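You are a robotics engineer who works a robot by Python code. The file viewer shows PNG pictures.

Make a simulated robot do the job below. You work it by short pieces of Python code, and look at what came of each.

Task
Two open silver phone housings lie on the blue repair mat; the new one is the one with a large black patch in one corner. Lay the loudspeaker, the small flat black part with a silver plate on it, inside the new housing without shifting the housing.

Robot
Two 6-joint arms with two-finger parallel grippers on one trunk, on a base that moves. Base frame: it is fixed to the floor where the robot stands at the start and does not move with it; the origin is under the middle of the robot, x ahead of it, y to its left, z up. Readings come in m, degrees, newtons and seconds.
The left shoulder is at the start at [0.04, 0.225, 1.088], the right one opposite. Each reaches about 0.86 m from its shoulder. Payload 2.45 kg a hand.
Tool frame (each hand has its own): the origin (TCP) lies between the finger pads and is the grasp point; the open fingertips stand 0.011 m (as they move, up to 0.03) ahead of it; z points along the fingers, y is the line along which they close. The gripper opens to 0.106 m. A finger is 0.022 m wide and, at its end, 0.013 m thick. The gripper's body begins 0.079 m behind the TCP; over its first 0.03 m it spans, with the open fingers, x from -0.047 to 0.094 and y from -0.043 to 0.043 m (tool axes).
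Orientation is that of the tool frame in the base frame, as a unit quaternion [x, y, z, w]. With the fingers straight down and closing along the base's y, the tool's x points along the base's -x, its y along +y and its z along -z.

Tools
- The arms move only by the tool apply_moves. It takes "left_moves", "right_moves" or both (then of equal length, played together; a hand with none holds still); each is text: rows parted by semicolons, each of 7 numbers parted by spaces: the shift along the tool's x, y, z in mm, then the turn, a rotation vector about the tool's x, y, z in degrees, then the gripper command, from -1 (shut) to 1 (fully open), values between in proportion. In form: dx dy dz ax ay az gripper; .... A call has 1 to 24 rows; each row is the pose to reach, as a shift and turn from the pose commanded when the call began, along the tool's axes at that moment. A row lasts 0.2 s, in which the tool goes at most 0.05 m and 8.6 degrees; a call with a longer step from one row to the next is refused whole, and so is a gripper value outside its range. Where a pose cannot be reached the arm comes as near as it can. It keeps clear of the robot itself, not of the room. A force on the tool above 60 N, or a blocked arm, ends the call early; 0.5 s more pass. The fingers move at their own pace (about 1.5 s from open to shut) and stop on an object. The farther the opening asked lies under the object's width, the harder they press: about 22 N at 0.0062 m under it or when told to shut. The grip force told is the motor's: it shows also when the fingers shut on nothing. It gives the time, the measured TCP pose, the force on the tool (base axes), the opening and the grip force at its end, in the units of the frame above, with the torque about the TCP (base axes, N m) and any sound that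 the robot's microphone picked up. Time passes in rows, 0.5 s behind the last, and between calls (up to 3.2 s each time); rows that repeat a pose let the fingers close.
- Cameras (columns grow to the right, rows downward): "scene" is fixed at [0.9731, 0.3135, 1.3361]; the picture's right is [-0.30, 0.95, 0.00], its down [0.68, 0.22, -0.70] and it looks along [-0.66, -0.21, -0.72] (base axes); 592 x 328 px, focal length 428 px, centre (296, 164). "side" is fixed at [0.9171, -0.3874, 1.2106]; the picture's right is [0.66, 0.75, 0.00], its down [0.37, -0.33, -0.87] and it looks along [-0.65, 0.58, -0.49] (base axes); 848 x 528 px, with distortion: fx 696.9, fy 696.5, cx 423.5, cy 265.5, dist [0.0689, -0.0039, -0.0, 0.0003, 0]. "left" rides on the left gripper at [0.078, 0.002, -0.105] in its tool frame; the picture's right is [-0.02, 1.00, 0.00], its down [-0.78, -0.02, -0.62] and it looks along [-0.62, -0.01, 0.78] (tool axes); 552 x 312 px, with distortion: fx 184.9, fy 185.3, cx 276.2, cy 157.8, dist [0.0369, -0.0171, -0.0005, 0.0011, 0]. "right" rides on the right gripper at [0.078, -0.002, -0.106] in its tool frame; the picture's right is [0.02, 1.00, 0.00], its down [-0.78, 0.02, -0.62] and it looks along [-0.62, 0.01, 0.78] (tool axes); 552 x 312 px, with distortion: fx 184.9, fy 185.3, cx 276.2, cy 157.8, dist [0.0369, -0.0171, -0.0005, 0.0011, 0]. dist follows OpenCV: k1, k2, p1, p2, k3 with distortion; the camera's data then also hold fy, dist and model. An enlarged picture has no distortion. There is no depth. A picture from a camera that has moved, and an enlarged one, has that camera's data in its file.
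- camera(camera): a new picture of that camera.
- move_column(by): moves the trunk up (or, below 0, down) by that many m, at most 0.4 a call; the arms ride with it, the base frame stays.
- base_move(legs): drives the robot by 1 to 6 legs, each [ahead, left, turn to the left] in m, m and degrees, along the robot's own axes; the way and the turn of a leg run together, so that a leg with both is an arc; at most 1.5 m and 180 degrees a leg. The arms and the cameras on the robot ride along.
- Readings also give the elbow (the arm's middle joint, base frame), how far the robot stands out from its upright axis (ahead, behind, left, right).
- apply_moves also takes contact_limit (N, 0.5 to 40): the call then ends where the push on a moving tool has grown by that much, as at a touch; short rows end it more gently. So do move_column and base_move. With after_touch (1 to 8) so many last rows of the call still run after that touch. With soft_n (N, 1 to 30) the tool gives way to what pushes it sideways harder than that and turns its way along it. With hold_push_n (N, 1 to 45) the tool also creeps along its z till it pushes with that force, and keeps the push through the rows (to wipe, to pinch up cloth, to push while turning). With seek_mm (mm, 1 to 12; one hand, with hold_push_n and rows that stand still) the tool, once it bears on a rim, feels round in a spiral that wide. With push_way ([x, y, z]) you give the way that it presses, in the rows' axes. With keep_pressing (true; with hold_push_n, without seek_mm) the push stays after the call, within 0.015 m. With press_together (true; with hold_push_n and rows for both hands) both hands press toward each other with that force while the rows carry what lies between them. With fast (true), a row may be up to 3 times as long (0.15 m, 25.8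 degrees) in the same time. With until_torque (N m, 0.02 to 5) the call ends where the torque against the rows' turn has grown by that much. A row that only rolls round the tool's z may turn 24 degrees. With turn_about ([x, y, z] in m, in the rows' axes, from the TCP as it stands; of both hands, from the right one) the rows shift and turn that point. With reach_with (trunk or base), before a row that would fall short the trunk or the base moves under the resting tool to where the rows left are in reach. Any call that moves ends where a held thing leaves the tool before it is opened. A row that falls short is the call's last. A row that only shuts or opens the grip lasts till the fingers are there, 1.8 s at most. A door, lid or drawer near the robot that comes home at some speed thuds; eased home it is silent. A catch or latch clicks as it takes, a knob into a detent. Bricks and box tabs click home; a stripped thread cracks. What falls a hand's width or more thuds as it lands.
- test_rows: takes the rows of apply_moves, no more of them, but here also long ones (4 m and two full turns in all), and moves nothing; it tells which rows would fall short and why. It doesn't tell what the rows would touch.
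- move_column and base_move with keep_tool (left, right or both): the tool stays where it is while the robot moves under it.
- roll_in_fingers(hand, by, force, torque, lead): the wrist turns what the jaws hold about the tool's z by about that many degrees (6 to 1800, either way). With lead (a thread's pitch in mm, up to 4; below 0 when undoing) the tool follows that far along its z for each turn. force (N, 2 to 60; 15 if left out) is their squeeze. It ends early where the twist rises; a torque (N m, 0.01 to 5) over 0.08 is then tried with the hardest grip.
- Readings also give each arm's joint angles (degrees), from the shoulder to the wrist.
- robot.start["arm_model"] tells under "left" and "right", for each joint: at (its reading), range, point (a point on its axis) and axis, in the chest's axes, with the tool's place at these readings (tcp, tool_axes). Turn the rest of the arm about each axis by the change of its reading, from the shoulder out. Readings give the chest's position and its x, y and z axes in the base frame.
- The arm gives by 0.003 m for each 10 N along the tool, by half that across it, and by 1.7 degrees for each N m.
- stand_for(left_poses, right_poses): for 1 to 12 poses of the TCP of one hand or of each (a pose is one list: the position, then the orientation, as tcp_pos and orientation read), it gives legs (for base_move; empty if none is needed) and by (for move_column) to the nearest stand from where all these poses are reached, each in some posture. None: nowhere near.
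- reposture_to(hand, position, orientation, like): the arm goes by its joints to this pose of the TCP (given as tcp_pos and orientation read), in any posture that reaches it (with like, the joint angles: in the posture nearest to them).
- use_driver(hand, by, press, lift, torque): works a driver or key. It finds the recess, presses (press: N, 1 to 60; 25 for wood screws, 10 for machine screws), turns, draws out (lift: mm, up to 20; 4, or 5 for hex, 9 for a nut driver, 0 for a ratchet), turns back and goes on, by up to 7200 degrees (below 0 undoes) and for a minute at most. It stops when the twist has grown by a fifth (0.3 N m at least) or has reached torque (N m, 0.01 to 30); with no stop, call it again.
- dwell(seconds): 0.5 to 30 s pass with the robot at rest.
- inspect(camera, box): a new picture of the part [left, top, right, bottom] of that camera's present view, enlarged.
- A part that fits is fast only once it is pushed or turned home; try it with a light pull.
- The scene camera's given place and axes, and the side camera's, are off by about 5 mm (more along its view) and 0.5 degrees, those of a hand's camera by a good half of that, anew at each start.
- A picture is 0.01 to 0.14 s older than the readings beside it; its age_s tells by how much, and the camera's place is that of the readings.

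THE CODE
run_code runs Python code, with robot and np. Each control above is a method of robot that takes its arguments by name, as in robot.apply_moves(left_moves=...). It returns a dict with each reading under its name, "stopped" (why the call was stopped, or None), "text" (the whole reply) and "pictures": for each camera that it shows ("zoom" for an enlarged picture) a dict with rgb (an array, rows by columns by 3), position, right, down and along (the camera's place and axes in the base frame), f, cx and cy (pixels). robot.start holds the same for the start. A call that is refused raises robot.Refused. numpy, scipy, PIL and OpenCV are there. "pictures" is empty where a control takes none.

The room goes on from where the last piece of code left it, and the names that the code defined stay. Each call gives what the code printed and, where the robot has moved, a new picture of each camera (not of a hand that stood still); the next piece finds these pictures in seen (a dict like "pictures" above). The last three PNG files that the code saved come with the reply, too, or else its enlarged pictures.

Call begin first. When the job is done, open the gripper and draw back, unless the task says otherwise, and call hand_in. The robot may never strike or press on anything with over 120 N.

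Request:
begin()

```text
The code runs in /workdir/runs/start0.
time_s: 0.0
left_tcp_pos: [0.47, 0.4013, 0.9382]
left_orientation: [0.0, 1.0, 0.0, 0.0]
left_contact_force: [-1.0, 0.1, 0.7]
left_ft_torque: [0.0, 0.0, 0.0]
left_finger_gap: 0.1061
left_grip_force: 0.0
left_joint angles: [151.4, 33.6, 0.0, 96.8, -35.9, -55.8, 4.5]
left_elbow: [0.1992, 0.4034, 1.3129]
right_tcp_pos: [0.4008, -0.2258, 0.8257]
right_orientation: [0.0, 1.0, 0.001, -0.001]
right_contact_force: [-0.8, -0.2, 0.0]
right_ft_torque: [0.01, -0.06, 0.01]
right_finger_gap: 0.1059
right_grip_force: 0.0
right_joint angles: [142.3, 0.0, 0.0, 122.0, 0.0, -20.4, 0.0]
right_elbow: [0.2651, -0.2238, 1.3274]
trunk travel left (down, up): [-0.2, 0.305]
robot x, y, heading: [-0.001, 0.0012, 0.1]
stands out: [0.518, 0.334, 0.475, 0.388]
chest position: [-0.0005, -0.0002, 1.089]
chest axes: [[1.0, 0.0, 0.0], [0.0, 1.0, 0.0], [0.0, 0.0, 1.0]]
at 0 s; pictures: scene, right, left, side
```

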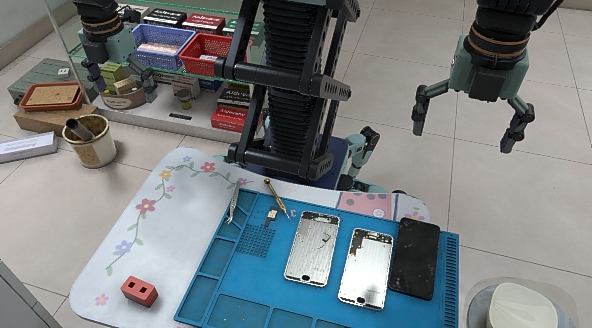

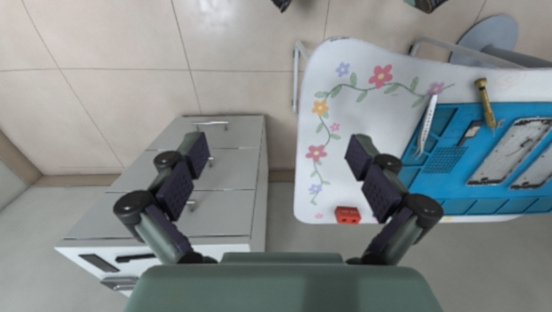

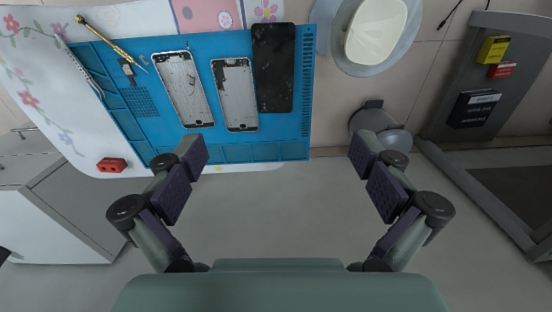

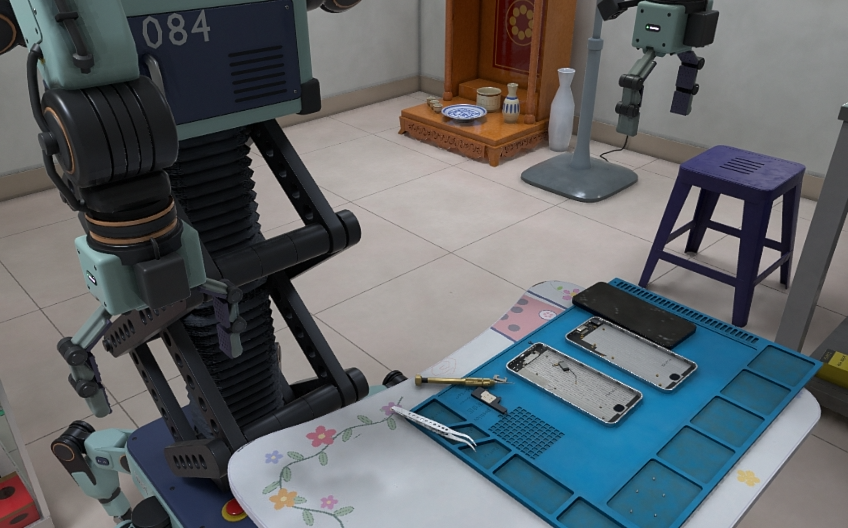

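```python
from PIL import Image
def save(p,n): Image.fromarray(p['rgb']).save(n)
r=robot.inspect(camera='side',box=[440,350,560,440]); save(r['pictures']['zoom'],'a.png'); z1=r['pictures']['zoom']
r=robot.inspect(camera='side',box=[490,290,720,440]); save(r['pictures']['zoom'],'b.png'); z2=r['pictures']['zoom']
r=robot.inspect(camera='scene',box=[220,170,450,320]); save(r['pictures']['zoom'],'c.png'); z3=r['pictures']['zoom']
for z in (z1,z2,z3): print({k:(v if k!='rgb' else v.shape) for k,v in z.items()})
print({k:(v if k!='rgb' else v.shape) for k,v in robot.start['pictures']['left'].items()})
print(robot.start.keys())
```

```text
{'position': array([ 0.9171, -0.3874,  1.2106]), 'right': array([0.662 , 0.7495, 0.    ]), 'down': array([ 0.3707, -0.3274, -0.8691]), 'along': array([-0.6514,  0.5754, -0.4946]), 'f': 4093.8, 'cx': -23.8, 'cy': -494.8, 'age_s': 0.067, 'rgb': (527, 848, 3)}
{'position': array([ 0.9171, -0.3874,  1.2106]), 'right': array([0.662 , 0.7495, 0.    ]), 'down': array([ 0.3707, -0.3274, -0.8691]), 'along': array([-0.6514,  0.5754, -0.4946]), 'f': 2455.4, 'cx': -208.6, 'cy': -85.4, 'age_s': 0.067, 'rgb': (527, 848, 3)}
{'position': array([0.9731, 0.3135, 1.3361]), 'right': array([-0.303,  0.953,  0.   ]), 'down': array([ 0.6841,  0.2175, -0.6962]), 'along': array([-0.6635, -0.2109, -0.7179]), 'f': 936.8, 'cx': 210.7, 'cy': -13.1, 'age_s': 0.109, 'rgb': (328, 592, 3)}
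{'position': array([0.3922, 0.4019, 1.0426]), 'right': array([ 0.0221,  0.9998, -0.0014]), 'down': array([ 0.784 , -0.0164,  0.6204]), 'along': array([ 0.6203, -0.0148, -0.7842]), 'f': 184.9, 'cx': 276.2, 'cy': 157.8, 'fy': 185.3, 'dist': array([ 0.0369, -0.0171, -0.0005,  0.0011,  0.    ]), 'model': 'radial', 'age_s': 0.039, 'rgb': (312, 552, 3)}
dict_keys(['stopped', 'text', 'time_s', 'left_tcp_pos', 'left_orientation', 'left_contact_force', 'left_ft_torque', 'left_finger_gap', 'left_grip_force', 'left_joint angles', 'left_elbow', 'right_tcp_pos', 'right_orientation', 'right_contact_force', 'right_ft_torque', 'right_finger_gap', 'right_grip_force', 'right_joint angles', 'right_elbow', 'trunk travel left (down, up)', 'robot x, y, heading', 'stands out', 'chest position', 'chest axes', 'pictures', 'arm_model'])
at 0 s; pictures: a.png, b.png, c.png
```

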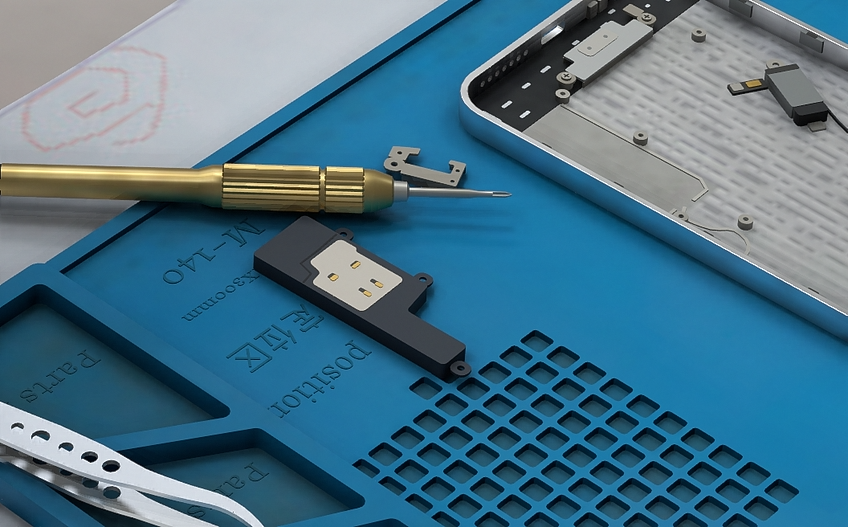

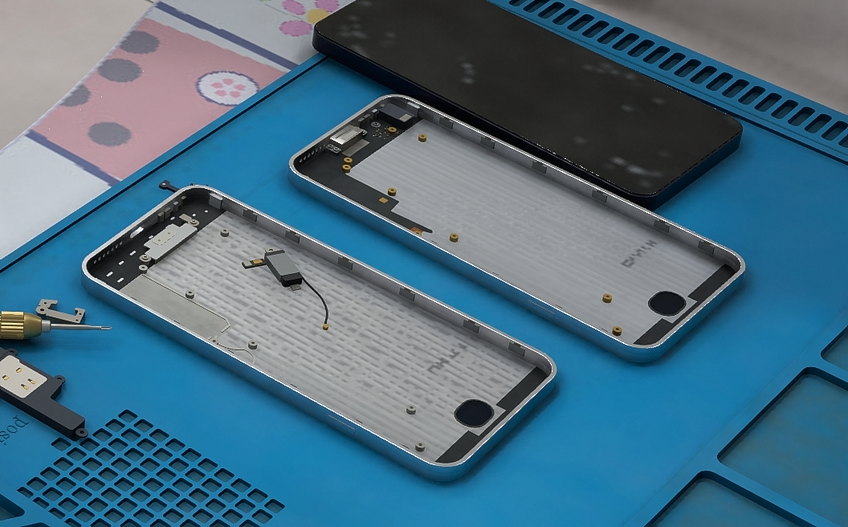

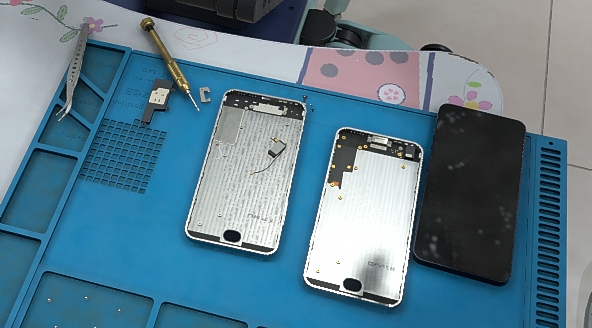

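```python
r=robot.inspect(camera='scene',box=[235,190,325,240]); save(r['pictures']['zoom'],'a.png'); z4=r['pictures']['zoom']
r=robot.inspect(camera='scene',box=[310,220,430,320]); save(r['pictures']['zoom'],'b.png'); z5=r['pictures']['zoom']
r=robot.inspect(camera='side',box=[560,305,705,395]); save(r['pictures']['zoom'],'c.png'); z6=r['pictures']['zoom']
for z in (z4,z5,z6): print({k:(v if k!='rgb' else v.shape) for k,v in z.items()})
print(robot.start['arm_model'])
```

```text
{'position': array([0.9731, 0.3135, 1.3361]), 'right': array([-0.303,  0.953,  0.   ]), 'down': array([ 0.6841,  0.2175, -0.6962]), 'along': array([-0.6635, -0.2109, -0.7179]), 'f': 2810.5, 'cx': 401.0, 'cy': -170.6, 'age_s': 0.109, 'rgb': (328, 592, 3)}
{'position': array([0.9731, 0.3135, 1.3361]), 'right': array([-0.303,  0.953,  0.   ]), 'down': array([ 0.6841,  0.2175, -0.6962]), 'along': array([-0.6635, -0.2109, -0.7179]), 'f': 1405.2, 'cx': 53.3, 'cy': -183.7, 'age_s': 0.109, 'rgb': (328, 592, 3)}
{'position': array([ 0.9171, -0.3874,  1.2106]), 'right': array([0.662 , 0.7495, 0.    ]), 'down': array([ 0.3707, -0.3274, -0.8691]), 'along': array([-0.6514,  0.5754, -0.4946]), 'f': 4086.5, 'cx': -790.0, 'cy': -229.3, 'age_s': 0.067, 'rgb': (527, 848, 3)}
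{'left': {'at': [151.45, 33.57, 0.0, 96.84, -35.93, -55.82, 4.54], 'range': [[-66.0, 170.0], [-23.0, 147.0], [0.0, 0.0], [2.0, 144.0], [-164.0, 164.0], [-115.0, 115.0], [-172.0, 172.0]], 'point': [[0.04, 0.155, 0.0], [0.04, 0.225, 0.0], [0.0789, 0.2789, 0.0714], [0.1958, 0.4048, 0.2236], [0.2939, 0.4146, 0.1871], [0.4705, 0.4005, 0.0669], [0.4705, 0.4005, 0.0119]], 'axis': [[0.0, -1.0, 0.0], [-0.8784, 0.0, 0.4779], [0.0, 0.0, 0.0], [-0.2643, 0.8332, -0.4857], [-0.8248, 0.0658, 0.5616], [-0.0794, -0.9968, 0.0003], [-0.0001, 0.0003, 1.0]], 'slides': [False, False, False, False, False, False, False], 'tcp': [0.4706, 0.4005, -0.1501], 'tool_axes': [[-1.0, 0.0001, -0.0001], [0.0001, 1.0, -0.0003], [0.0001, -0.0003, -1.0]]}, 'right': {'at': [142.34, 0.0, 0.0, 121.99, -0.01, -20.35, 0.0], 'range': [[-66.0, 170.0], [-23.0, 147.0], [0.0, 0.0], [2.0, 144.0], [-164.0, 164.0], [-115.0, 115.0], [-172.0, 172.0]], 'point': [[0.04, -0.155, 0.0], [0.04, -0.225, 0.0], [0.0996, -0.225, 0.0772], [0.2624, -0.225, 0.239], [0.3256, -0.225, 0.155], [0.4, -0.225, -0.0458], [0.4, -0.225, -0.1008]], 'axis': [[0.0, -1.0, 0.0], [0.7916, 0.0, -0.611], [0.0, 0.0, 0.0], [0.0, 1.0, 0.0], [0.3477, 0.0, -0.9376], [0.0001, -1.0, 0.0], [0.0, 0.0, -1.0]], 'slides': [False, False, False, False, False, False, False], 'tcp': [0.4, -0.225, -0.2628], 'tool_axes': [[-1.0, 0.0, 0.0], [0.0, 1.0, 0.0], [0.0, 0.0, -1.0]]}}
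at 0 s; pictures: a.png, b.png, c.png
```

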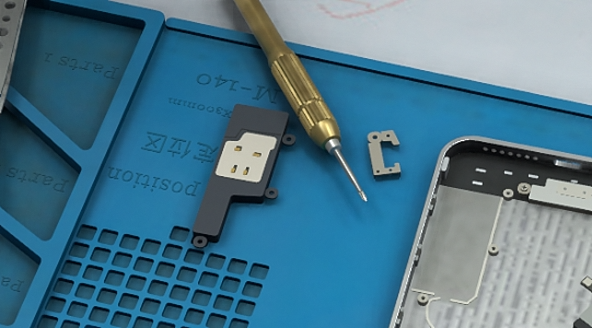

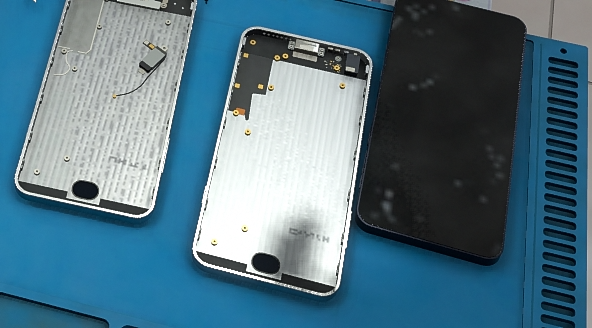

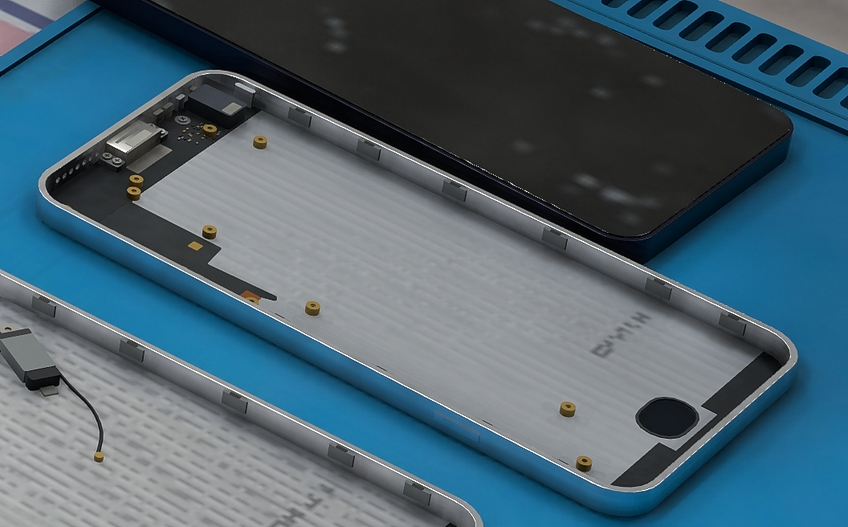

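```python
import cv2
from scipy.spatial.transform import Rotation as Rot
np.set_printoptions(precision=4,suppress=True)
def ray(p,u,v):
    fy=p.get('fy',p['f'])
    if 'dist' in p and p['dist'] is not None:
        K=np.array([[p['f'],0,p['cx']],[0,fy,p['cy']],[0,0,1]])
        x,y=cv2.undistortPoints(np.array([[[u,v]]],float),K,np.array(p['dist'],float))[0,0]
    else:
        x,y=(u-p['cx'])/p['f'],(v-p['cy'])/fy
    d=x*np.array(p['right'])+y*np.array(p['down'])+np.array(p['along'])
    return np.array(p['position']),d/np.linalg.norm(d)
def tri(*obs):
    A=np.zeros((3,3));b=np.zeros(3);R=[]
    for p,u,v in obs:
        o,d=ray(p,u,v);M=np.eye(3)-np.outer(d,d);A+=M;b+=M@o;R.append((o,M))
    X=np.linalg.solve(A,b)
    return X,[round(float(np.linalg.norm(M@(X-o)))*1000,1) for o,M in R]
def onz(p,u,v,z):
    o,d=ray(p,u,v);return o+d*(z-o[2])/d[2]
def proj(p,X):
    d=np.array(X)-p['position'];c=np.array([d@p['right'],d@p['down'],d@p['along']])
    fy=p.get('fy',p['f'])
    K=np.array([[p['f'],0,p['cx']],[0,fy,p['cy']],[0,0,1]])
    return cv2.projectPoints(c[None],np.zeros(3),np.zeros(3),K,np.array(p.get('dist',np.zeros(5)),float))[0][0,0]
for n,a,b in [('tiplug',(461,368),(199,241)),('midlug',(424,279),(271,193)),('toplug',(344,233),(289,139)),('A',(254,252),(235,104)),('B',(305,216),(288,112)),('C',(447,364),(194,229)),('D',(465,346),(219,234)),('E',(408,311),(232,195)),('F',(428,287),(266,199)),('drv',(511,195),(365,200))]:
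    print(n,*tri((z1,*a),(z4,*b)))
for a,b in [((260,141),(342,86)),((209,231),(271,87)),((312,307),(247,132)),((567,408),(244,229)),((584,462),(214,242)),((136,179),(285,55)),((134,191),(277,58)),((667,417),(265,263))]:
    print(a,*tri((z6,*a),(z5,*b)))
```

```text
tiplug [0.5124 0.1046 0.6478] [5.1, 5.1]
midlug [0.4887 0.1191 0.6475] [5.2, 5.2]
toplug [0.4673 0.1174 0.6473] [5.2, 5.2]
A [0.4607 0.0972 0.6491] [5.3, 5.3]
B [0.4588 0.114  0.6487] [4.9, 4.9]
C [0.5103 0.1022 0.6493] [4.6, 4.6]
D [0.5087 0.1096 0.6484] [4.9, 4.9]
E [0.494  0.1084 0.6487] [5.0, 5.0]
F [0.4908 0.1182 0.6471] [5.3, 5.3]
drv [0.486  0.1483 0.6523] [5.1, 5.1]
(260, 141) [0.4843 0.3349 0.6465] [6.1, 6.1]
(209, 231) [0.4981 0.2959 0.6467] [5.7, 5.7]
(312, 307) [0.5316 0.289  0.6472] [5.9, 5.9]
(567, 408) [0.5902 0.3    0.6476] [6.1, 6.1]
(584, 462) [0.6028 0.2865 0.6479] [5.8, 5.8]
(136, 179) [0.4743 0.2993 0.6473] [5.5, 5.5]
(134, 191) [0.4772 0.2952 0.647 ] [5.9, 5.9]
(667, 417) [0.6057 0.3147 0.6469] [5.9, 5.9]
at 0 s; pictures: none, as the robot has not moved
```

```python
S=dict(robot.start)
def pose(r=None):
    r=r or S
    return np.array(r['left_tcp_pos']),Rot.from_quat(r['left_orientation'])
def Rdown(yaw=0,pitch=0):
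    return Rot.from_euler('z',yaw,degrees=True)*Rot.from_euler('y',pitch,degrees=True)*Rot.from_quat([0,1,0,0])
CMD=[pose()[0],pose()[1]]
G=[1.0]
def g_of(gap): return gap/0.106*2-1
def show(r):
    print('t',r['time_s'],'pos',r['left_tcp_pos'],'q',r['left_orientation'],'F',r['left_contact_force'],'T',r['left_ft_torque'],'gap',r['left_finger_gap'],'grip',r['left_grip_force'],'stopped',r['stopped'])
def rows_to(p,R,g,step=0.03,astep=6,hold=0,n=None):
    p0,R0=CMD
    d=R0.inv().apply(np.array(p)-p0); a=np.degrees((R0.inv()*R).as_rotvec())
    n=n or max(1,int(np.ceil(np.linalg.norm(d)/step)),int(np.ceil(np.linalg.norm(a)/astep)))
    rows=[list(d*1000*k/n)+list(a*k/n)+[g] for k in list(range(1,n+1))+[n]*hold]
    return '; '.join(' '.join('%.3f'%x for x in r) for r in rows)
def go(p=None,R=None,g=None,step=0.03,astep=6,hold=0,n=None,**kw):
    global S
    p=CMD[0] if p is None else np.array(p,float); R=CMD[1] if R is None else R
    if g is not None: G[0]=g
    r=robot.apply_moves(left_moves=rows_to(p,R,G[0],step,astep,hold,n),**kw)
    S=r
    if r['stopped']: CMD[0],CMD[1]=pose(r); print(r['text'])
    else: CMD[0],CMD[1]=p,R
    show(r); return r
print(robot.test_rows(left_moves=rows_to([0.49,0.11,0.67],Rdown(5),0))['text'])
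print(robot.test_rows(left_moves=rows_to([0.55,0.32,0.67],Rdown(5),0))['text'])
r=go([0.52,0.31,0.78],Rdown(0),hold=2)
print(r['text'])
H1=robot.inspect(camera='left',box=[176,40,376,220])['pictures']['zoom']; save(H1,'a.png')
```

```text
every row is in reach
every row is in reach
t 2.1 pos [0.5209, 0.3075, 0.78] q [0.0, 1.0, 0.0, 0.0] F [1.6, -0.8, 0.3] T [-0.02, -0.02, 0.01] gap 0.1061 grip 0.2 stopped None
time_s: 2.1
left_tcp_pos: [0.5209, 0.3075, 0.78]
left_orientation: [0.0, 1.0, 0.0, 0.0]
left_contact_force: [1.6, -0.8, 0.3]
left_mean force: [0.48, -0.46, -0.69]
left_ft_torque: [-0.02, -0.02, 0.01]
left_finger_gap: 0.1061
left_grip_force: 0.2
left_joint angles: [123.9, 13.5, 0.0, 89.5, -13.3, -34.4, -0.2]
left_elbow: [0.3171, 0.2996, 1.2426]
right_tcp_pos: [0.4003, -0.2256, 0.8261]
right_orientation: [0.0, 1.0, 0.001, -0.001]
right_contact_force: [-0.2, -0.1, -0.1]
right_mean force: [-0.05, -0.12, -0.04]
right_ft_torque: [-0.04, -0.07, 0.0]
right_finger_gap: 0.1059
right_grip_force: 0.1
right_joint angles: [142.3, 0.0, 0.0, 122.0, 0.0, -20.4, 0.0]
right_elbow: [0.2651, -0.2238, 1.3274]
left joints allow a turn about the tool's z of: [170.0, -170.0]
trunk travel left (down, up): [-0.2, 0.305]
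robot x, y, heading: [-0.001, 0.0012, 0.1]
stands out: [0.567, 0.334, 0.389, 0.388]
chest position: [-0.0011, 0.0012, 1.0882]
chest axes: [[1.0, -0.0001, 0.0006], [0.0001, 1.0, -0.0003], [-0.0006, 0.0003, 1.0]]
at 2 s; pictures: scene, left, side, a.png
```

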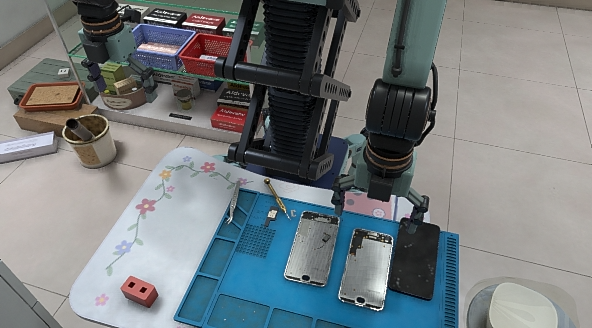

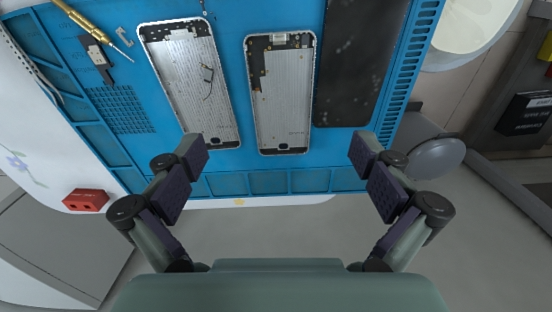

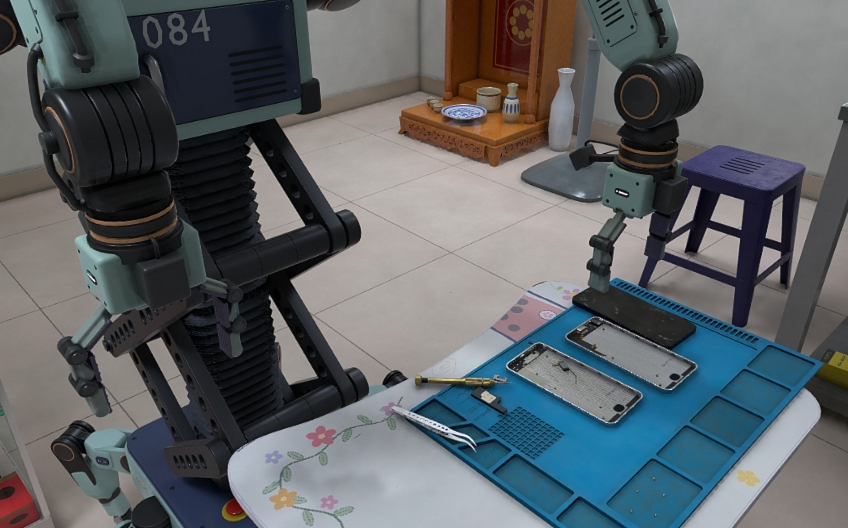

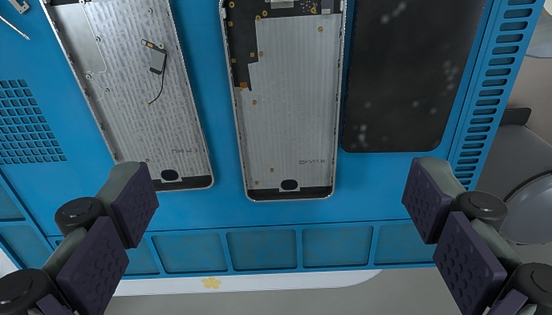

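```python
def zoom(cam,box,name=None):
    z=robot.inspect(camera=cam,box=[int(b) for b in box])['pictures']['zoom']
    if name: save(z,name)
    return z
def zoomat(cam,X,w,name=None):
    p=robot.camera(camera=cam)['pictures'][cam]
    u,v=proj(p,X); H,W=p['rgb'].shape[:2]; h=w*H/W
    l=min(max(u-w/2,0),W-w); t=min(max(v-h/2,0),H-h)
    return zoom(cam,[l,t,l+w,t+h],name)
H1=zoomat('left',[0.53,0.31,0.647],250,'a.png')
r=go([0.50,0.31,0.72],Rdown(0),g=g_of(0.028),hold=8)
H2=zoomat('left',[0.53,0.31,0.647],340,'b.png')
F1=zoomat('side',[0.50,0.31,0.71],180,'c.png')
```

```text
t 4.4 pos [0.5006, 0.309, 0.7215] q [0.0, 1.0, 0.0, -0.001] F [0.9, 0.3, -0.7] T [-0.04, -0.01, 0.0] gap 0.0286 grip 0.0 stopped None
at 4 s; pictures: scene, left, side, a.png, b.png, c.png
```

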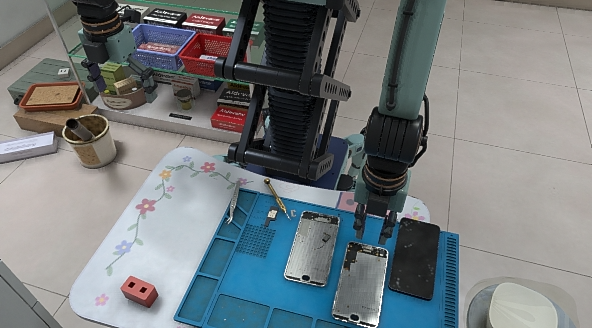

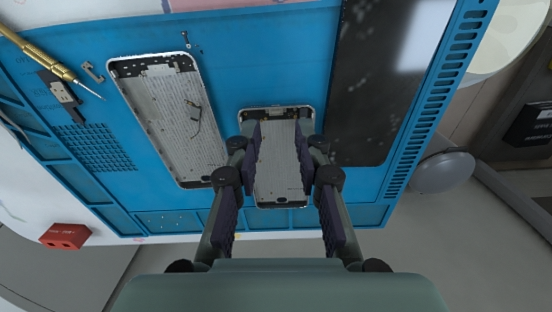

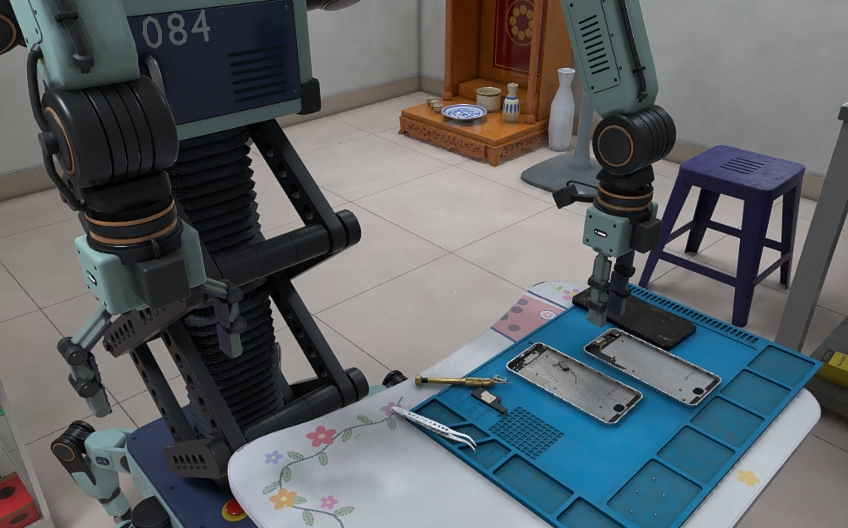

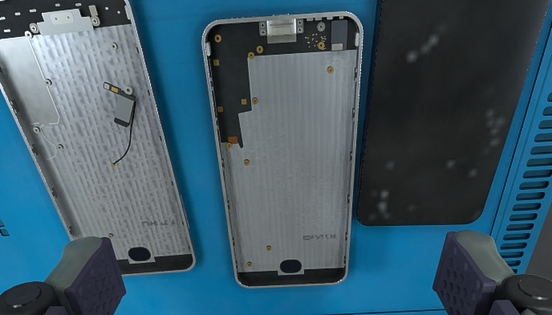

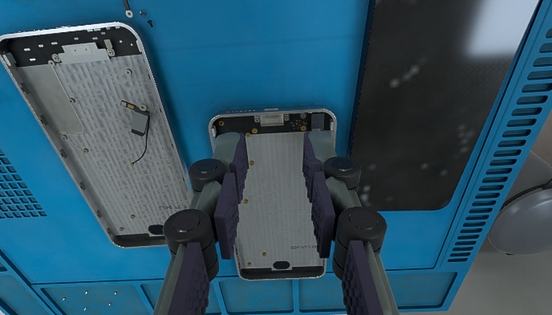

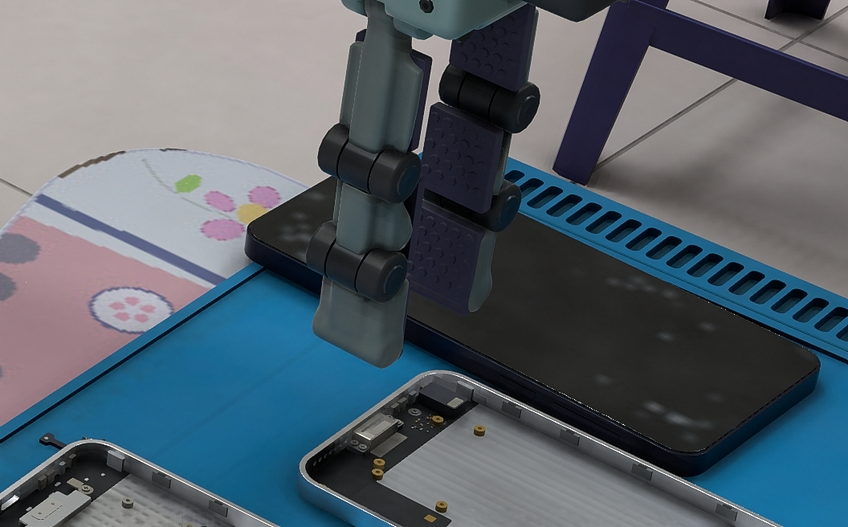

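```python
print(S['text'])
r=go([0.50,0.31,0.78],hold=2)
z7=zoom('side',[570,310,730,410],'a.png')
r=robot.dwell(seconds=3); print(r['text'])
z8=zoom('side',[570,310,730,410],'b.png')
print(np.abs(z7['rgb'].astype(int)-z8['rgb']).mean())
H3=zoomat('left',[0.56,0.31,0.647],250,'c.png')
```

```text
time_s: 4.4
left_tcp_pos: [0.5006, 0.309, 0.7215]
left_orientation: [0.0, 1.0, 0.0, -0.001]
left_contact_force: [0.9, 0.3, -0.7]
left_mean force: [-0.02, -0.06, -0.14]
left_ft_torque: [-0.04, -0.01, 0.0]
left_finger_gap: 0.0286
left_grip_force: 0.0
left_joint angles: [117.2, 13.9, 0.0, 90.8, -14.3, -26.5, 0.4]
left_elbow: [0.3366, 0.3044, 1.2044]
right_tcp_pos: [0.4007, -0.2258, 0.8258]
right_orientation: [0.0, 1.0, 0.001, -0.001]
right_contact_force: [0.8, 0.2, -0.2]
right_mean force: [0.0, 0.28, 0.06]
right_ft_torque: [0.01, -0.01, 0.0]
right_finger_gap: 0.1059
right_grip_force: 0.0
right_joint angles: [142.3, 0.0, 0.0, 122.0, 0.0, -20.4, 0.0]
right_elbow: [0.2651, -0.2238, 1.3274]
left joints allow a turn about the tool's z of: [170.0, -170.0]
trunk travel left (down, up): [-0.2, 0.305]
robot x, y, heading: [-0.001, 0.0012, 0.1]
stands out: [0.548, 0.334, 0.389, 0.388]
chest position: [-0.0005, 0.0004, 1.0888]
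chest axes: [[1.0, 0.0, 0.0001], [0.0, 1.0, 0.0], [-0.0001, 0.0, 1.0]]
t 5.6 pos [0.5004, 0.3086, 0.7808] q [0.0, 1.0, 0.0, 0.0] F [-0.8, 0.5, -0.4] T [-0.01, -0.02, -0.01] gap 0.0286 grip 0.1 stopped None
time_s: 8.6
left_tcp_pos: [0.5007, 0.3088, 0.7805]
left_orientation: [0.0, 1.0, 0.0, -0.001]
left_contact_force: [0.0, -1.1, -0.3]
left_mean force: [0.07, -0.01, 0.08]
left_ft_torque: [-0.01, 0.0, 0.04]
left_finger_gap: 0.0286
left_grip_force: 0.1
left_joint angles: [126.3, 14.8, 0.0, 94.9, -16.9, -31.6, 2.4]
left_elbow: [0.3101, 0.3082, 1.251]
right_tcp_pos: [0.4008, -0.2258, 0.8257]
right_orientation: [0.0, 1.0, 0.001, -0.001]
right_contact_force: [-1.0, 0.7, -0.7]
right_mean force: [-0.09, -0.14, 0.21]
right_ft_torque: [0.02, -0.01, 0.02]
right_finger_gap: 0.1059
right_grip_force: 0.0
right_joint angles: [142.3, 0.0, 0.0, 122.0, 0.0, -20.4, 0.0]
right_elbow: [0.2627, -0.2262, 1.3268]
trunk travel left (down, up): [-0.2, 0.305]
robot x, y, heading: [-0.001, 0.0012, 0.1]
stands out: [0.547, 0.334, 0.389, 0.388]
chest position: [-0.0004, 0.0004, 1.0888]
chest axes: [[1.0, 0.0, 0.0], [0.0, 1.0, 0.0], [0.0, 0.0, 1.0]]
0.9714094554437721
at 9 s; pictures: scene, left, side, a.png, b.png, c.png
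```

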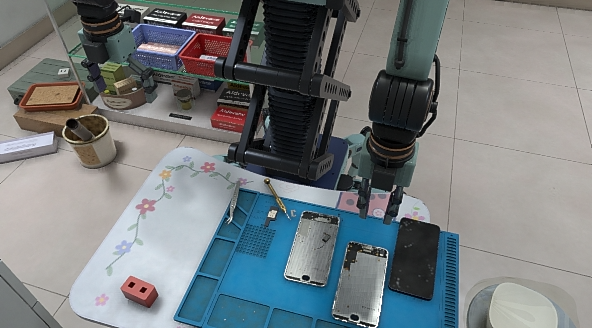

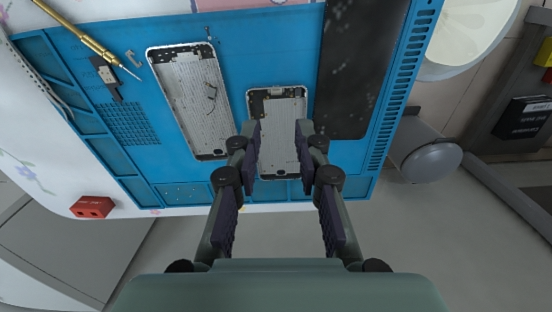

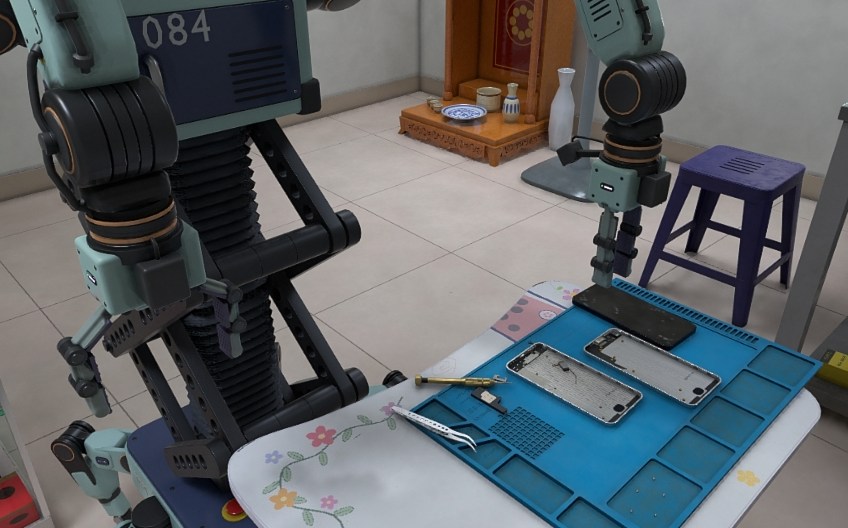

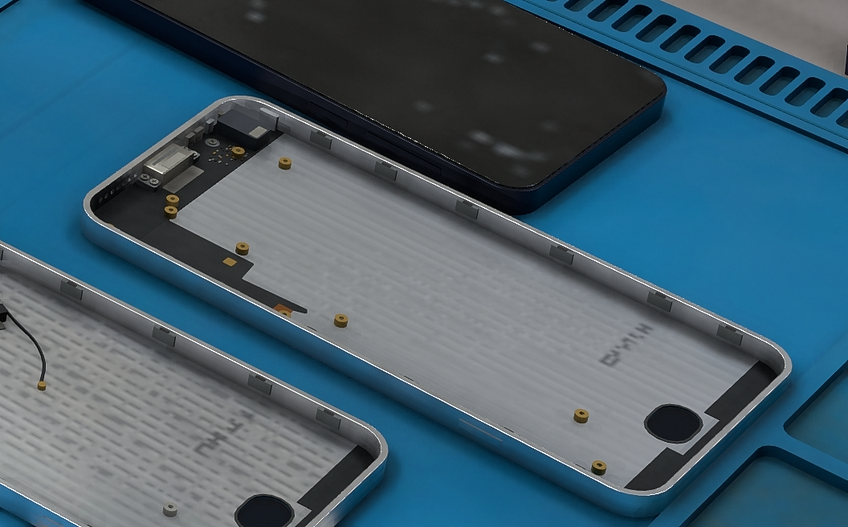

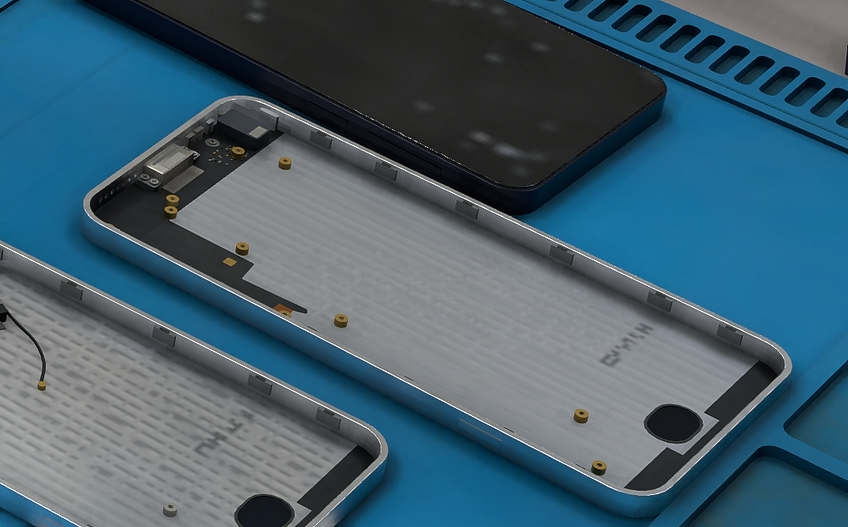

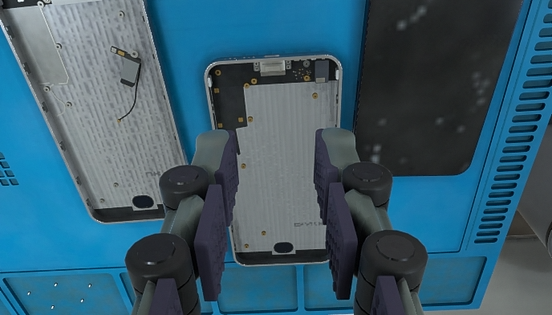

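```python
for a,b in [((260,141),(285,162)),((209,231),(242,247)),((312,307),(341,320)),((567,408),(581,414)),((584,462),(599,466))]:
    print(onz(z6,*a,0.647),onz(z8,*b,0.647),onz(z8,*b,0.647)-onz(z6,*a,0.647))
print('H2/H3 post',tri((H2,304,128),(H3,315,95)))
r=go([0.53,0.11,0.78],Rdown(0),g=g_of(0.06),hold=4)
K1=zoomat('left',[0.485,0.115,0.647],110,'a.png')
r=go([0.53,0.11,0.72],Rdown(0),hold=3)
K2=zoomat('left',[0.485,0.115,0.647],150,'b.png')
r=go([0.465,0.11,0.72],Rdown(0),hold=3)
K3=zoomat('left',[0.485,0.115,0.647],150,'c.png')
```

```text
[0.477  0.3384 0.647 ] [0.5105 0.3347 0.647 ] [ 0.0335 -0.0037  0.    ]
[0.4911 0.2991 0.647 ] [0.5247 0.2957 0.647 ] [ 0.0336 -0.0035  0.    ]
[0.5243 0.2928 0.647 ] [0.5583 0.2892 0.647 ] [ 0.034  -0.0036  0.    ]
[0.5828 0.3042 0.647 ] [0.6164 0.3012 0.647 ] [ 0.0336 -0.0029  0.    ]
[0.5955 0.2907 0.647 ] [0.6293 0.2876 0.647 ] [ 0.0338 -0.0031  0.    ]
H2/H3 post (array([0.5666, 0.3417, 0.5289]), [2.5, 2.5])
t 11.0 pos [0.5295, 0.1075, 0.7798] q [0.0, 1.0, 0.0, -0.001] F [0.1, -0.8, 0.2] T [0.01, -0.01, -0.02] gap 0.0603 grip 0.1 stopped None
t 12.3 pos [0.5307, 0.1081, 0.721] q [0.0, 1.0, 0.0, -0.001] F [0.2, -0.1, 0.2] T [0.04, 0.02, 0.02] gap 0.0603 grip 0.1 stopped None
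t 13.4 pos [0.4908, 0.1083, 0.7199] q [0.0, 1.0, 0.0, 0.0] F [0.6, -0.2, 0.4] T [0.01, 0.0, -0.01] gap 0.0603 grip 0.0 stopped None
at 13 s; pictures: scene, left, side, a.png, b.png, c.png
```

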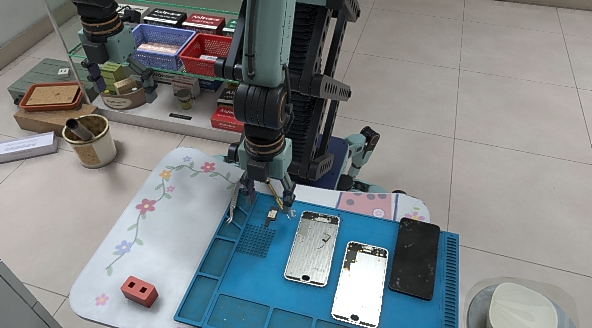

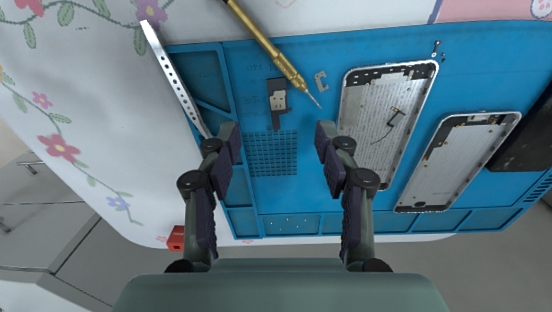

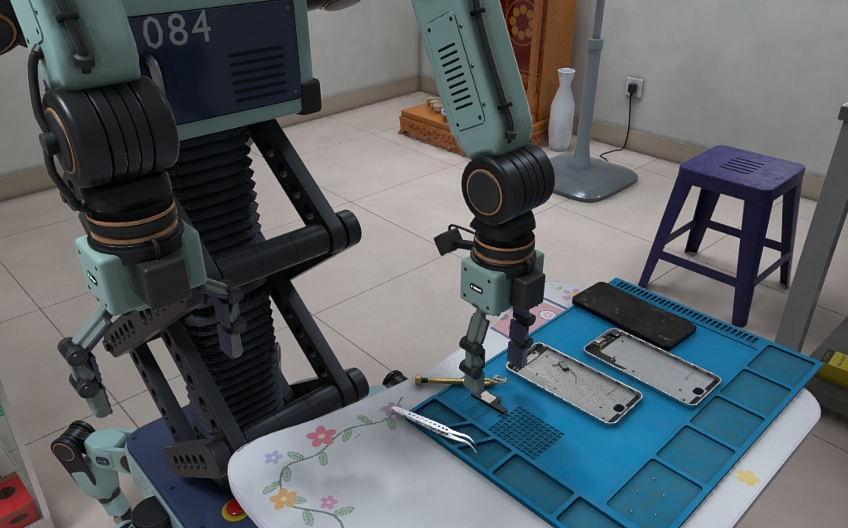

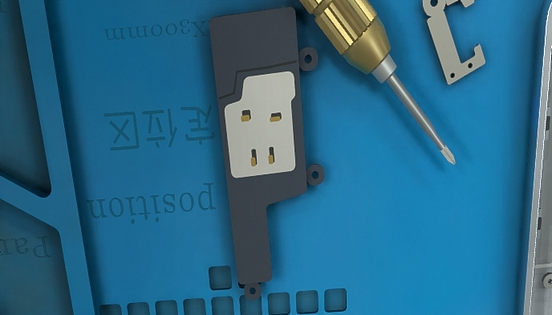

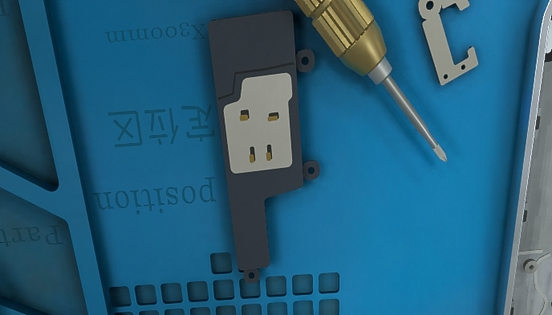

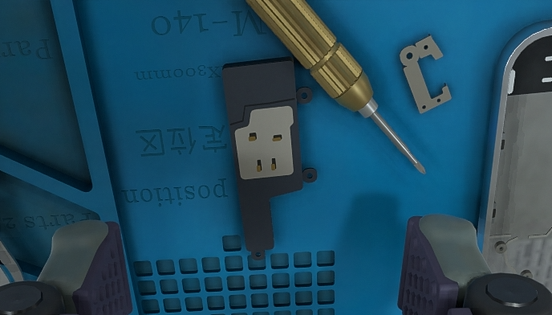

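```python
print(S['text'])
pts={'A':[(209,15),(208,19),(222,65)],'B':[(296,8),(293,11),(293,60)],'toplug':[(309,58),(305,61),(305,96)],'midlug':[(315,175),(311,170),(310,175)],'tiplug':[(252,291),(251,275),(258,256)],'drv':[(452,164),(444,160),(423,173)],'g1':[(245,117),(244,117),(252,137)],'g4':[(271,160),(269,156),(274,167)]}
for k,v in pts.items():
    print(k,*tri((K1,*v[0]),(K2,*v[1]),(K3,*v[2])))
```

```text
time_s: 13.4
left_tcp_pos: [0.4908, 0.1083, 0.7199]
left_orientation: [0.0, 1.0, 0.0, 0.0]
left_contact_force: [0.6, -0.2, 0.4]
left_ft_torque: [0.01, 0.0, -0.01]
left_finger_gap: 0.0603
left_grip_force: 0.0
left_joint angles: [118.2, -19.7, 0.0, 92.0, 21.0, -26.4, -1.5]
left_elbow: [0.3231, 0.1159, 1.2086]
left hand out of reach, approached as far as the arm can: row 3 (row 3: the arm would meet the robot's body; short by 0.023 m and 0.0 degrees)
right_tcp_pos: [0.4013, -0.2257, 0.8255]
right_orientation: [0.0, 1.0, 0.001, -0.001]
right_contact_force: [-0.7, -0.9, -1.1]
right_ft_torque: [0.04, -0.01, 0.02]
right_finger_gap: 0.1059
right_grip_force: 0.1
right_joint angles: [142.3, 0.0, 0.0, 122.0, 0.0, -20.4, 0.0]
right_elbow: [0.2642, -0.2269, 1.327]
left joints allow a turn about the tool's z of: [170.0, -170.0]
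trunk travel left (down, up): [-0.2, 0.305]
robot x, y, heading: [-0.001, 0.0012, 0.1]
stands out: [0.537, 0.334, 0.389, 0.388]
chest position: [0.0012, 0.0008, 1.0885]
chest axes: [[1.0, 0.0, -0.0007], [0.0, 1.0, -0.0002], [0.0007, 0.0002, 1.0]]
A [0.4587 0.1012 0.6547] [0.5, 0.4, 0.2]
B [0.4579 0.1183 0.6546] [0.6, 0.5, 0.4]
toplug [0.4661 0.121  0.6552] [0.5, 0.5, 0.1]
midlug [0.4871 0.1229 0.6537] [0.5, 0.5, 0.1]
tiplug [0.5098 0.1086 0.6562] [0.6, 0.7, 0.2]
drv [0.4848 0.1515 0.6589] [0.5, 0.6, 0.2]
g1 [0.4759 0.1079 0.6556] [0.5, 0.4, 0.2]
g4 [0.4836 0.1133 0.6562] [0.6, 0.6, 0.1]
at 13 s; pictures: none, as the robot has not moved
```

```python
CMD[0]=np.array([0.4905,0.11,0.72])
def ortho(p,cx,cy,z,half=0.04,s=10000,name=None,marks=()):
    n=int(2*half*s)
    jj,ii=np.meshgrid(np.arange(n),np.arange(n))
    X=np.stack([cx-half+ii/s,cy-half+jj/s,np.full(ii.shape,z)],-1)
    d=X-p['position'];zc=d@p['along']
    u=(d@p['right'])/zc*p['f']+p['cx'];v=(d@p['down'])/zc*p['f']+p['cy']
    im=cv2.remap(p['rgb'],u.astype('f'),v.astype('f'),cv2.INTER_CUBIC)
    im=np.clip(255*(im/255.)**0.7,0,255).astype('uint8').copy()
    for k in range(int(np.ceil((cx-half)*100)),int((cx+half)*100)+1):
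        i=int(round((k/100-cx+half)*s)); cv2.line(im,(0,i),(12,i),(255,255,0),1); cv2.putText(im,'%.2f'%(k/100),(14,i+4),0,0.4,(255,255,0),1)
    for k in range(int(np.ceil((cy-half)*100)),int((cy+half)*100)+1):
        j=int(round((k/100-cy+half)*s)); cv2.line(im,(j,0),(j,12),(255,255,0),1); cv2.putText(im,'%.2f'%(k/100),(j-14,24),0,0.4,(255,255,0),1)
    for poly in marks:
        P=np.array([[(q[1]-cy+half)*s,(q[0]-cx+half)*s] for q in poly]).round().astype('int32'); cv2.polylines(im,[P],True,(255,0,0),1)
    if name: Image.fromarray(im).save(name)
    return im
def fingers(x,y,yaw,gap):
    R=Rot.from_euler('z',yaw,degrees=True);out=[]
    for s in(-1,1):
        out.append([np.array([x,y,0])+R.apply([a,s*b,0]) for a,b in[(-.011,gap/2),(.011,gap/2),(.011,gap/2+.013),(-.011,gap/2+.013)]])
    return out
ortho(K2,0.485,0.118,0.655,name='a.png',marks=fingers(0.486,0.113,4,0.028))
ortho(K3,0.485,0.118,0.655,name='b.png',marks=fingers(0.503,0.109,4,0.022))
for x in (0.475,0.48,0.485,0.49,0.5):
    for z in (0.675,0.70):
        print(x,z,robot.test_rows(left_moves=rows_to([x,0.112,z],Rdown(4),0,n=1))['text'])
```

```text
0.475 0.675 every row is in reach
0.475 0.7 left hand would fall short: row 1 (row 1: the arm would meet the robot's body; short by 0.009 m and 1.0 degrees; another posture of the arm reaches the last pose; with reach_with the robot looks for a place from which the rows are in reach)
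0.48 0.675 every row is in reach
0.48 0.7 every row is in reach
0.485 0.675 every row is in reach
0.485 0.7 every row is in reach
0.49 0.675 every row is in reach
0.49 0.7 every row is in reach
0.5 0.675 every row is in reach
0.5 0.7 every row is in reach
at 13 s; pictures: scene, side, a.png, b.png
```

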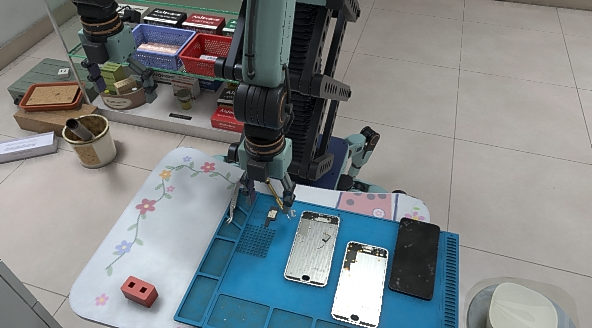

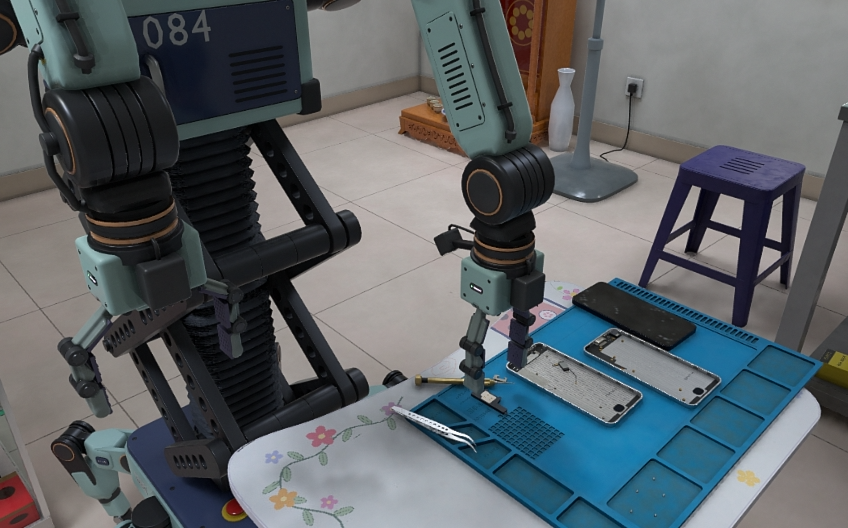

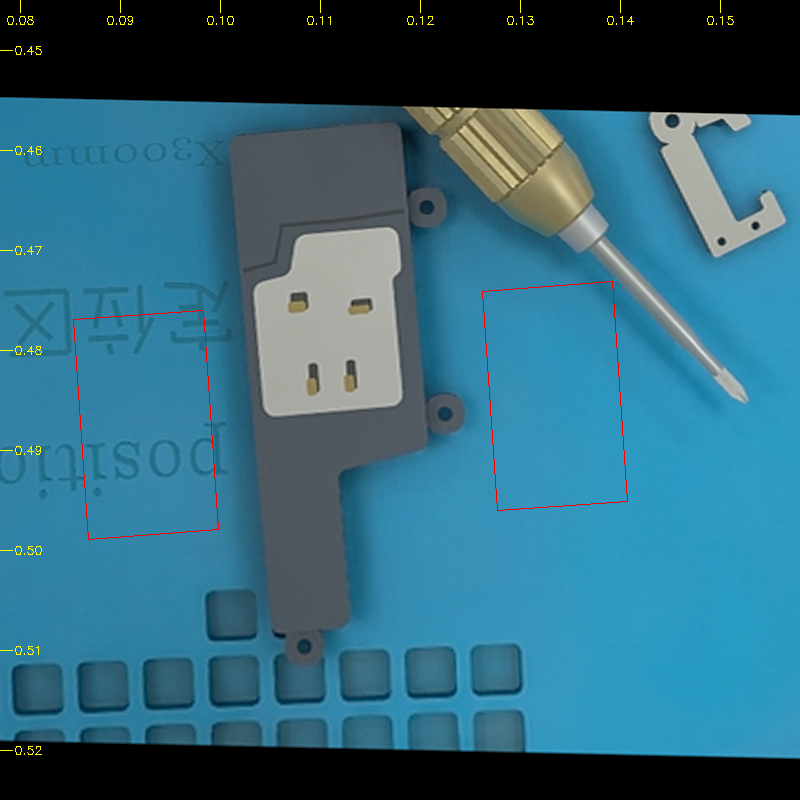

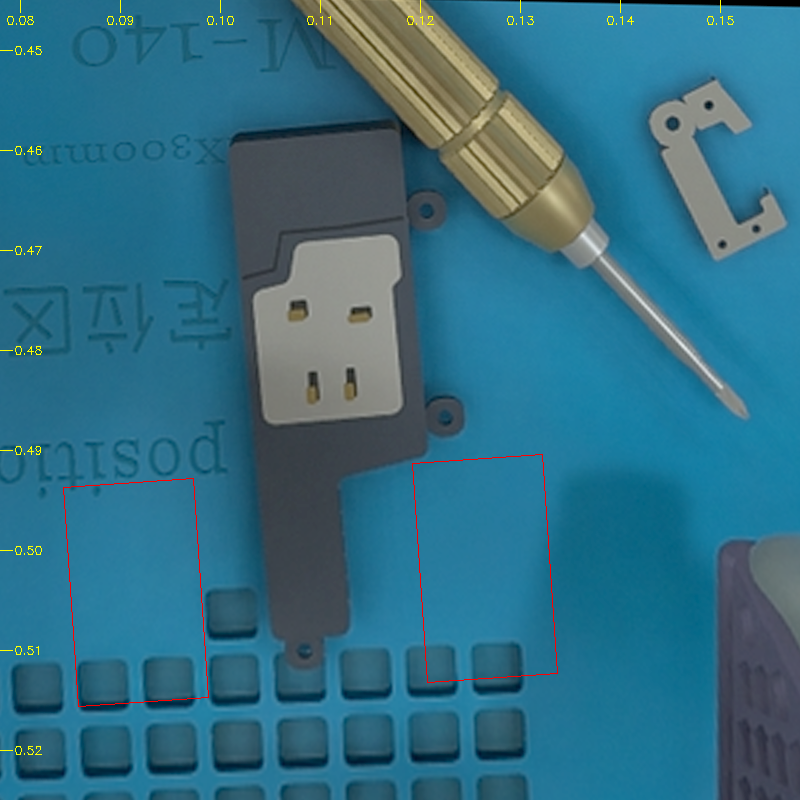

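```python
def gm(p=None,R=None,**kw):
    CMD[0],CMD[1]=pose()
    return go(p,R,**kw)
r=gm([0.506,0.109,0.715],Rdown(4.8),g=g_of(0.022),hold=6)
r=gm([0.506,0.109,0.697],Rdown(4.8),step=0.005,hold=2,contact_limit=3)
print(r['text'])
K4=zoomat('left',[0.495,0.11,0.655],150,'a.png')
F2=zoomat('side',[0.50,0.11,0.665],120,'b.png')
F3=zoomat('scene',[0.50,0.11,0.665],90,'c.png')
```

```text
t 14.8 pos [0.5037, 0.1092, 0.7168] q [-0.043, 0.999, -0.001, 0.0] F [-0.2, -0.5, -0.1] T [0.02, -0.04, 0.0] gap 0.0222 grip 0.1 stopped None
t 16.2 pos [0.5066, 0.1104, 0.6956] q [-0.042, 0.999, 0.0, -0.001] F [-1.1, 0.1, 0.0] T [0.0, 0.03, 0.02] gap 0.0222 grip 0.0 stopped None
time_s: 16.2
left_tcp_pos: [0.5066, 0.1104, 0.6956]
left_orientation: [-0.042, 0.999, 0.0, -0.001]
left_contact_force: [-1.1, 0.1, 0.0]
left_mean force: [-0.12, 0.4, -0.16]
left_ft_torque: [0.0, 0.03, 0.02]
left_finger_gap: 0.0222
left_grip_force: 0.0
left_joint angles: [112.5, -17.5, 0.0, 85.1, 14.5, -27.3, 8.1]
left_elbow: [0.3394, 0.1265, 1.1784]
right_tcp_pos: [0.4011, -0.2258, 0.8256]
right_orientation: [0.0, 1.0, 0.001, -0.001]
right_contact_force: [0.3, 0.9, -0.4]
right_mean force: [-0.03, -0.32, 0.19]
right_ft_torque: [-0.02, -0.03, 0.0]
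right_finger_gap: 0.1059
right_grip_force: 0.1
right_joint angles: [142.3, 0.0, 0.0, 122.0, 0.0, -20.3, 0.0]
right_elbow: [0.2615, -0.2264, 1.3288]
left joints allow a turn about the tool's z of: [180.0, -160.0]
trunk travel left (down, up): [-0.2, 0.305]
robot x, y, heading: [-0.001, 0.0012, 0.1]
stands out: [0.555, 0.334, 0.389, 0.388]
chest position: [0.0002, -0.0007, 1.088]
chest axes: [[1.0, 0.0, -0.0003], [0.0, 1.0, 0.0], [0.0003, 0.0, 1.0]]
at 16 s; pictures: scene, left, side, a.png, b.png, c.png
```

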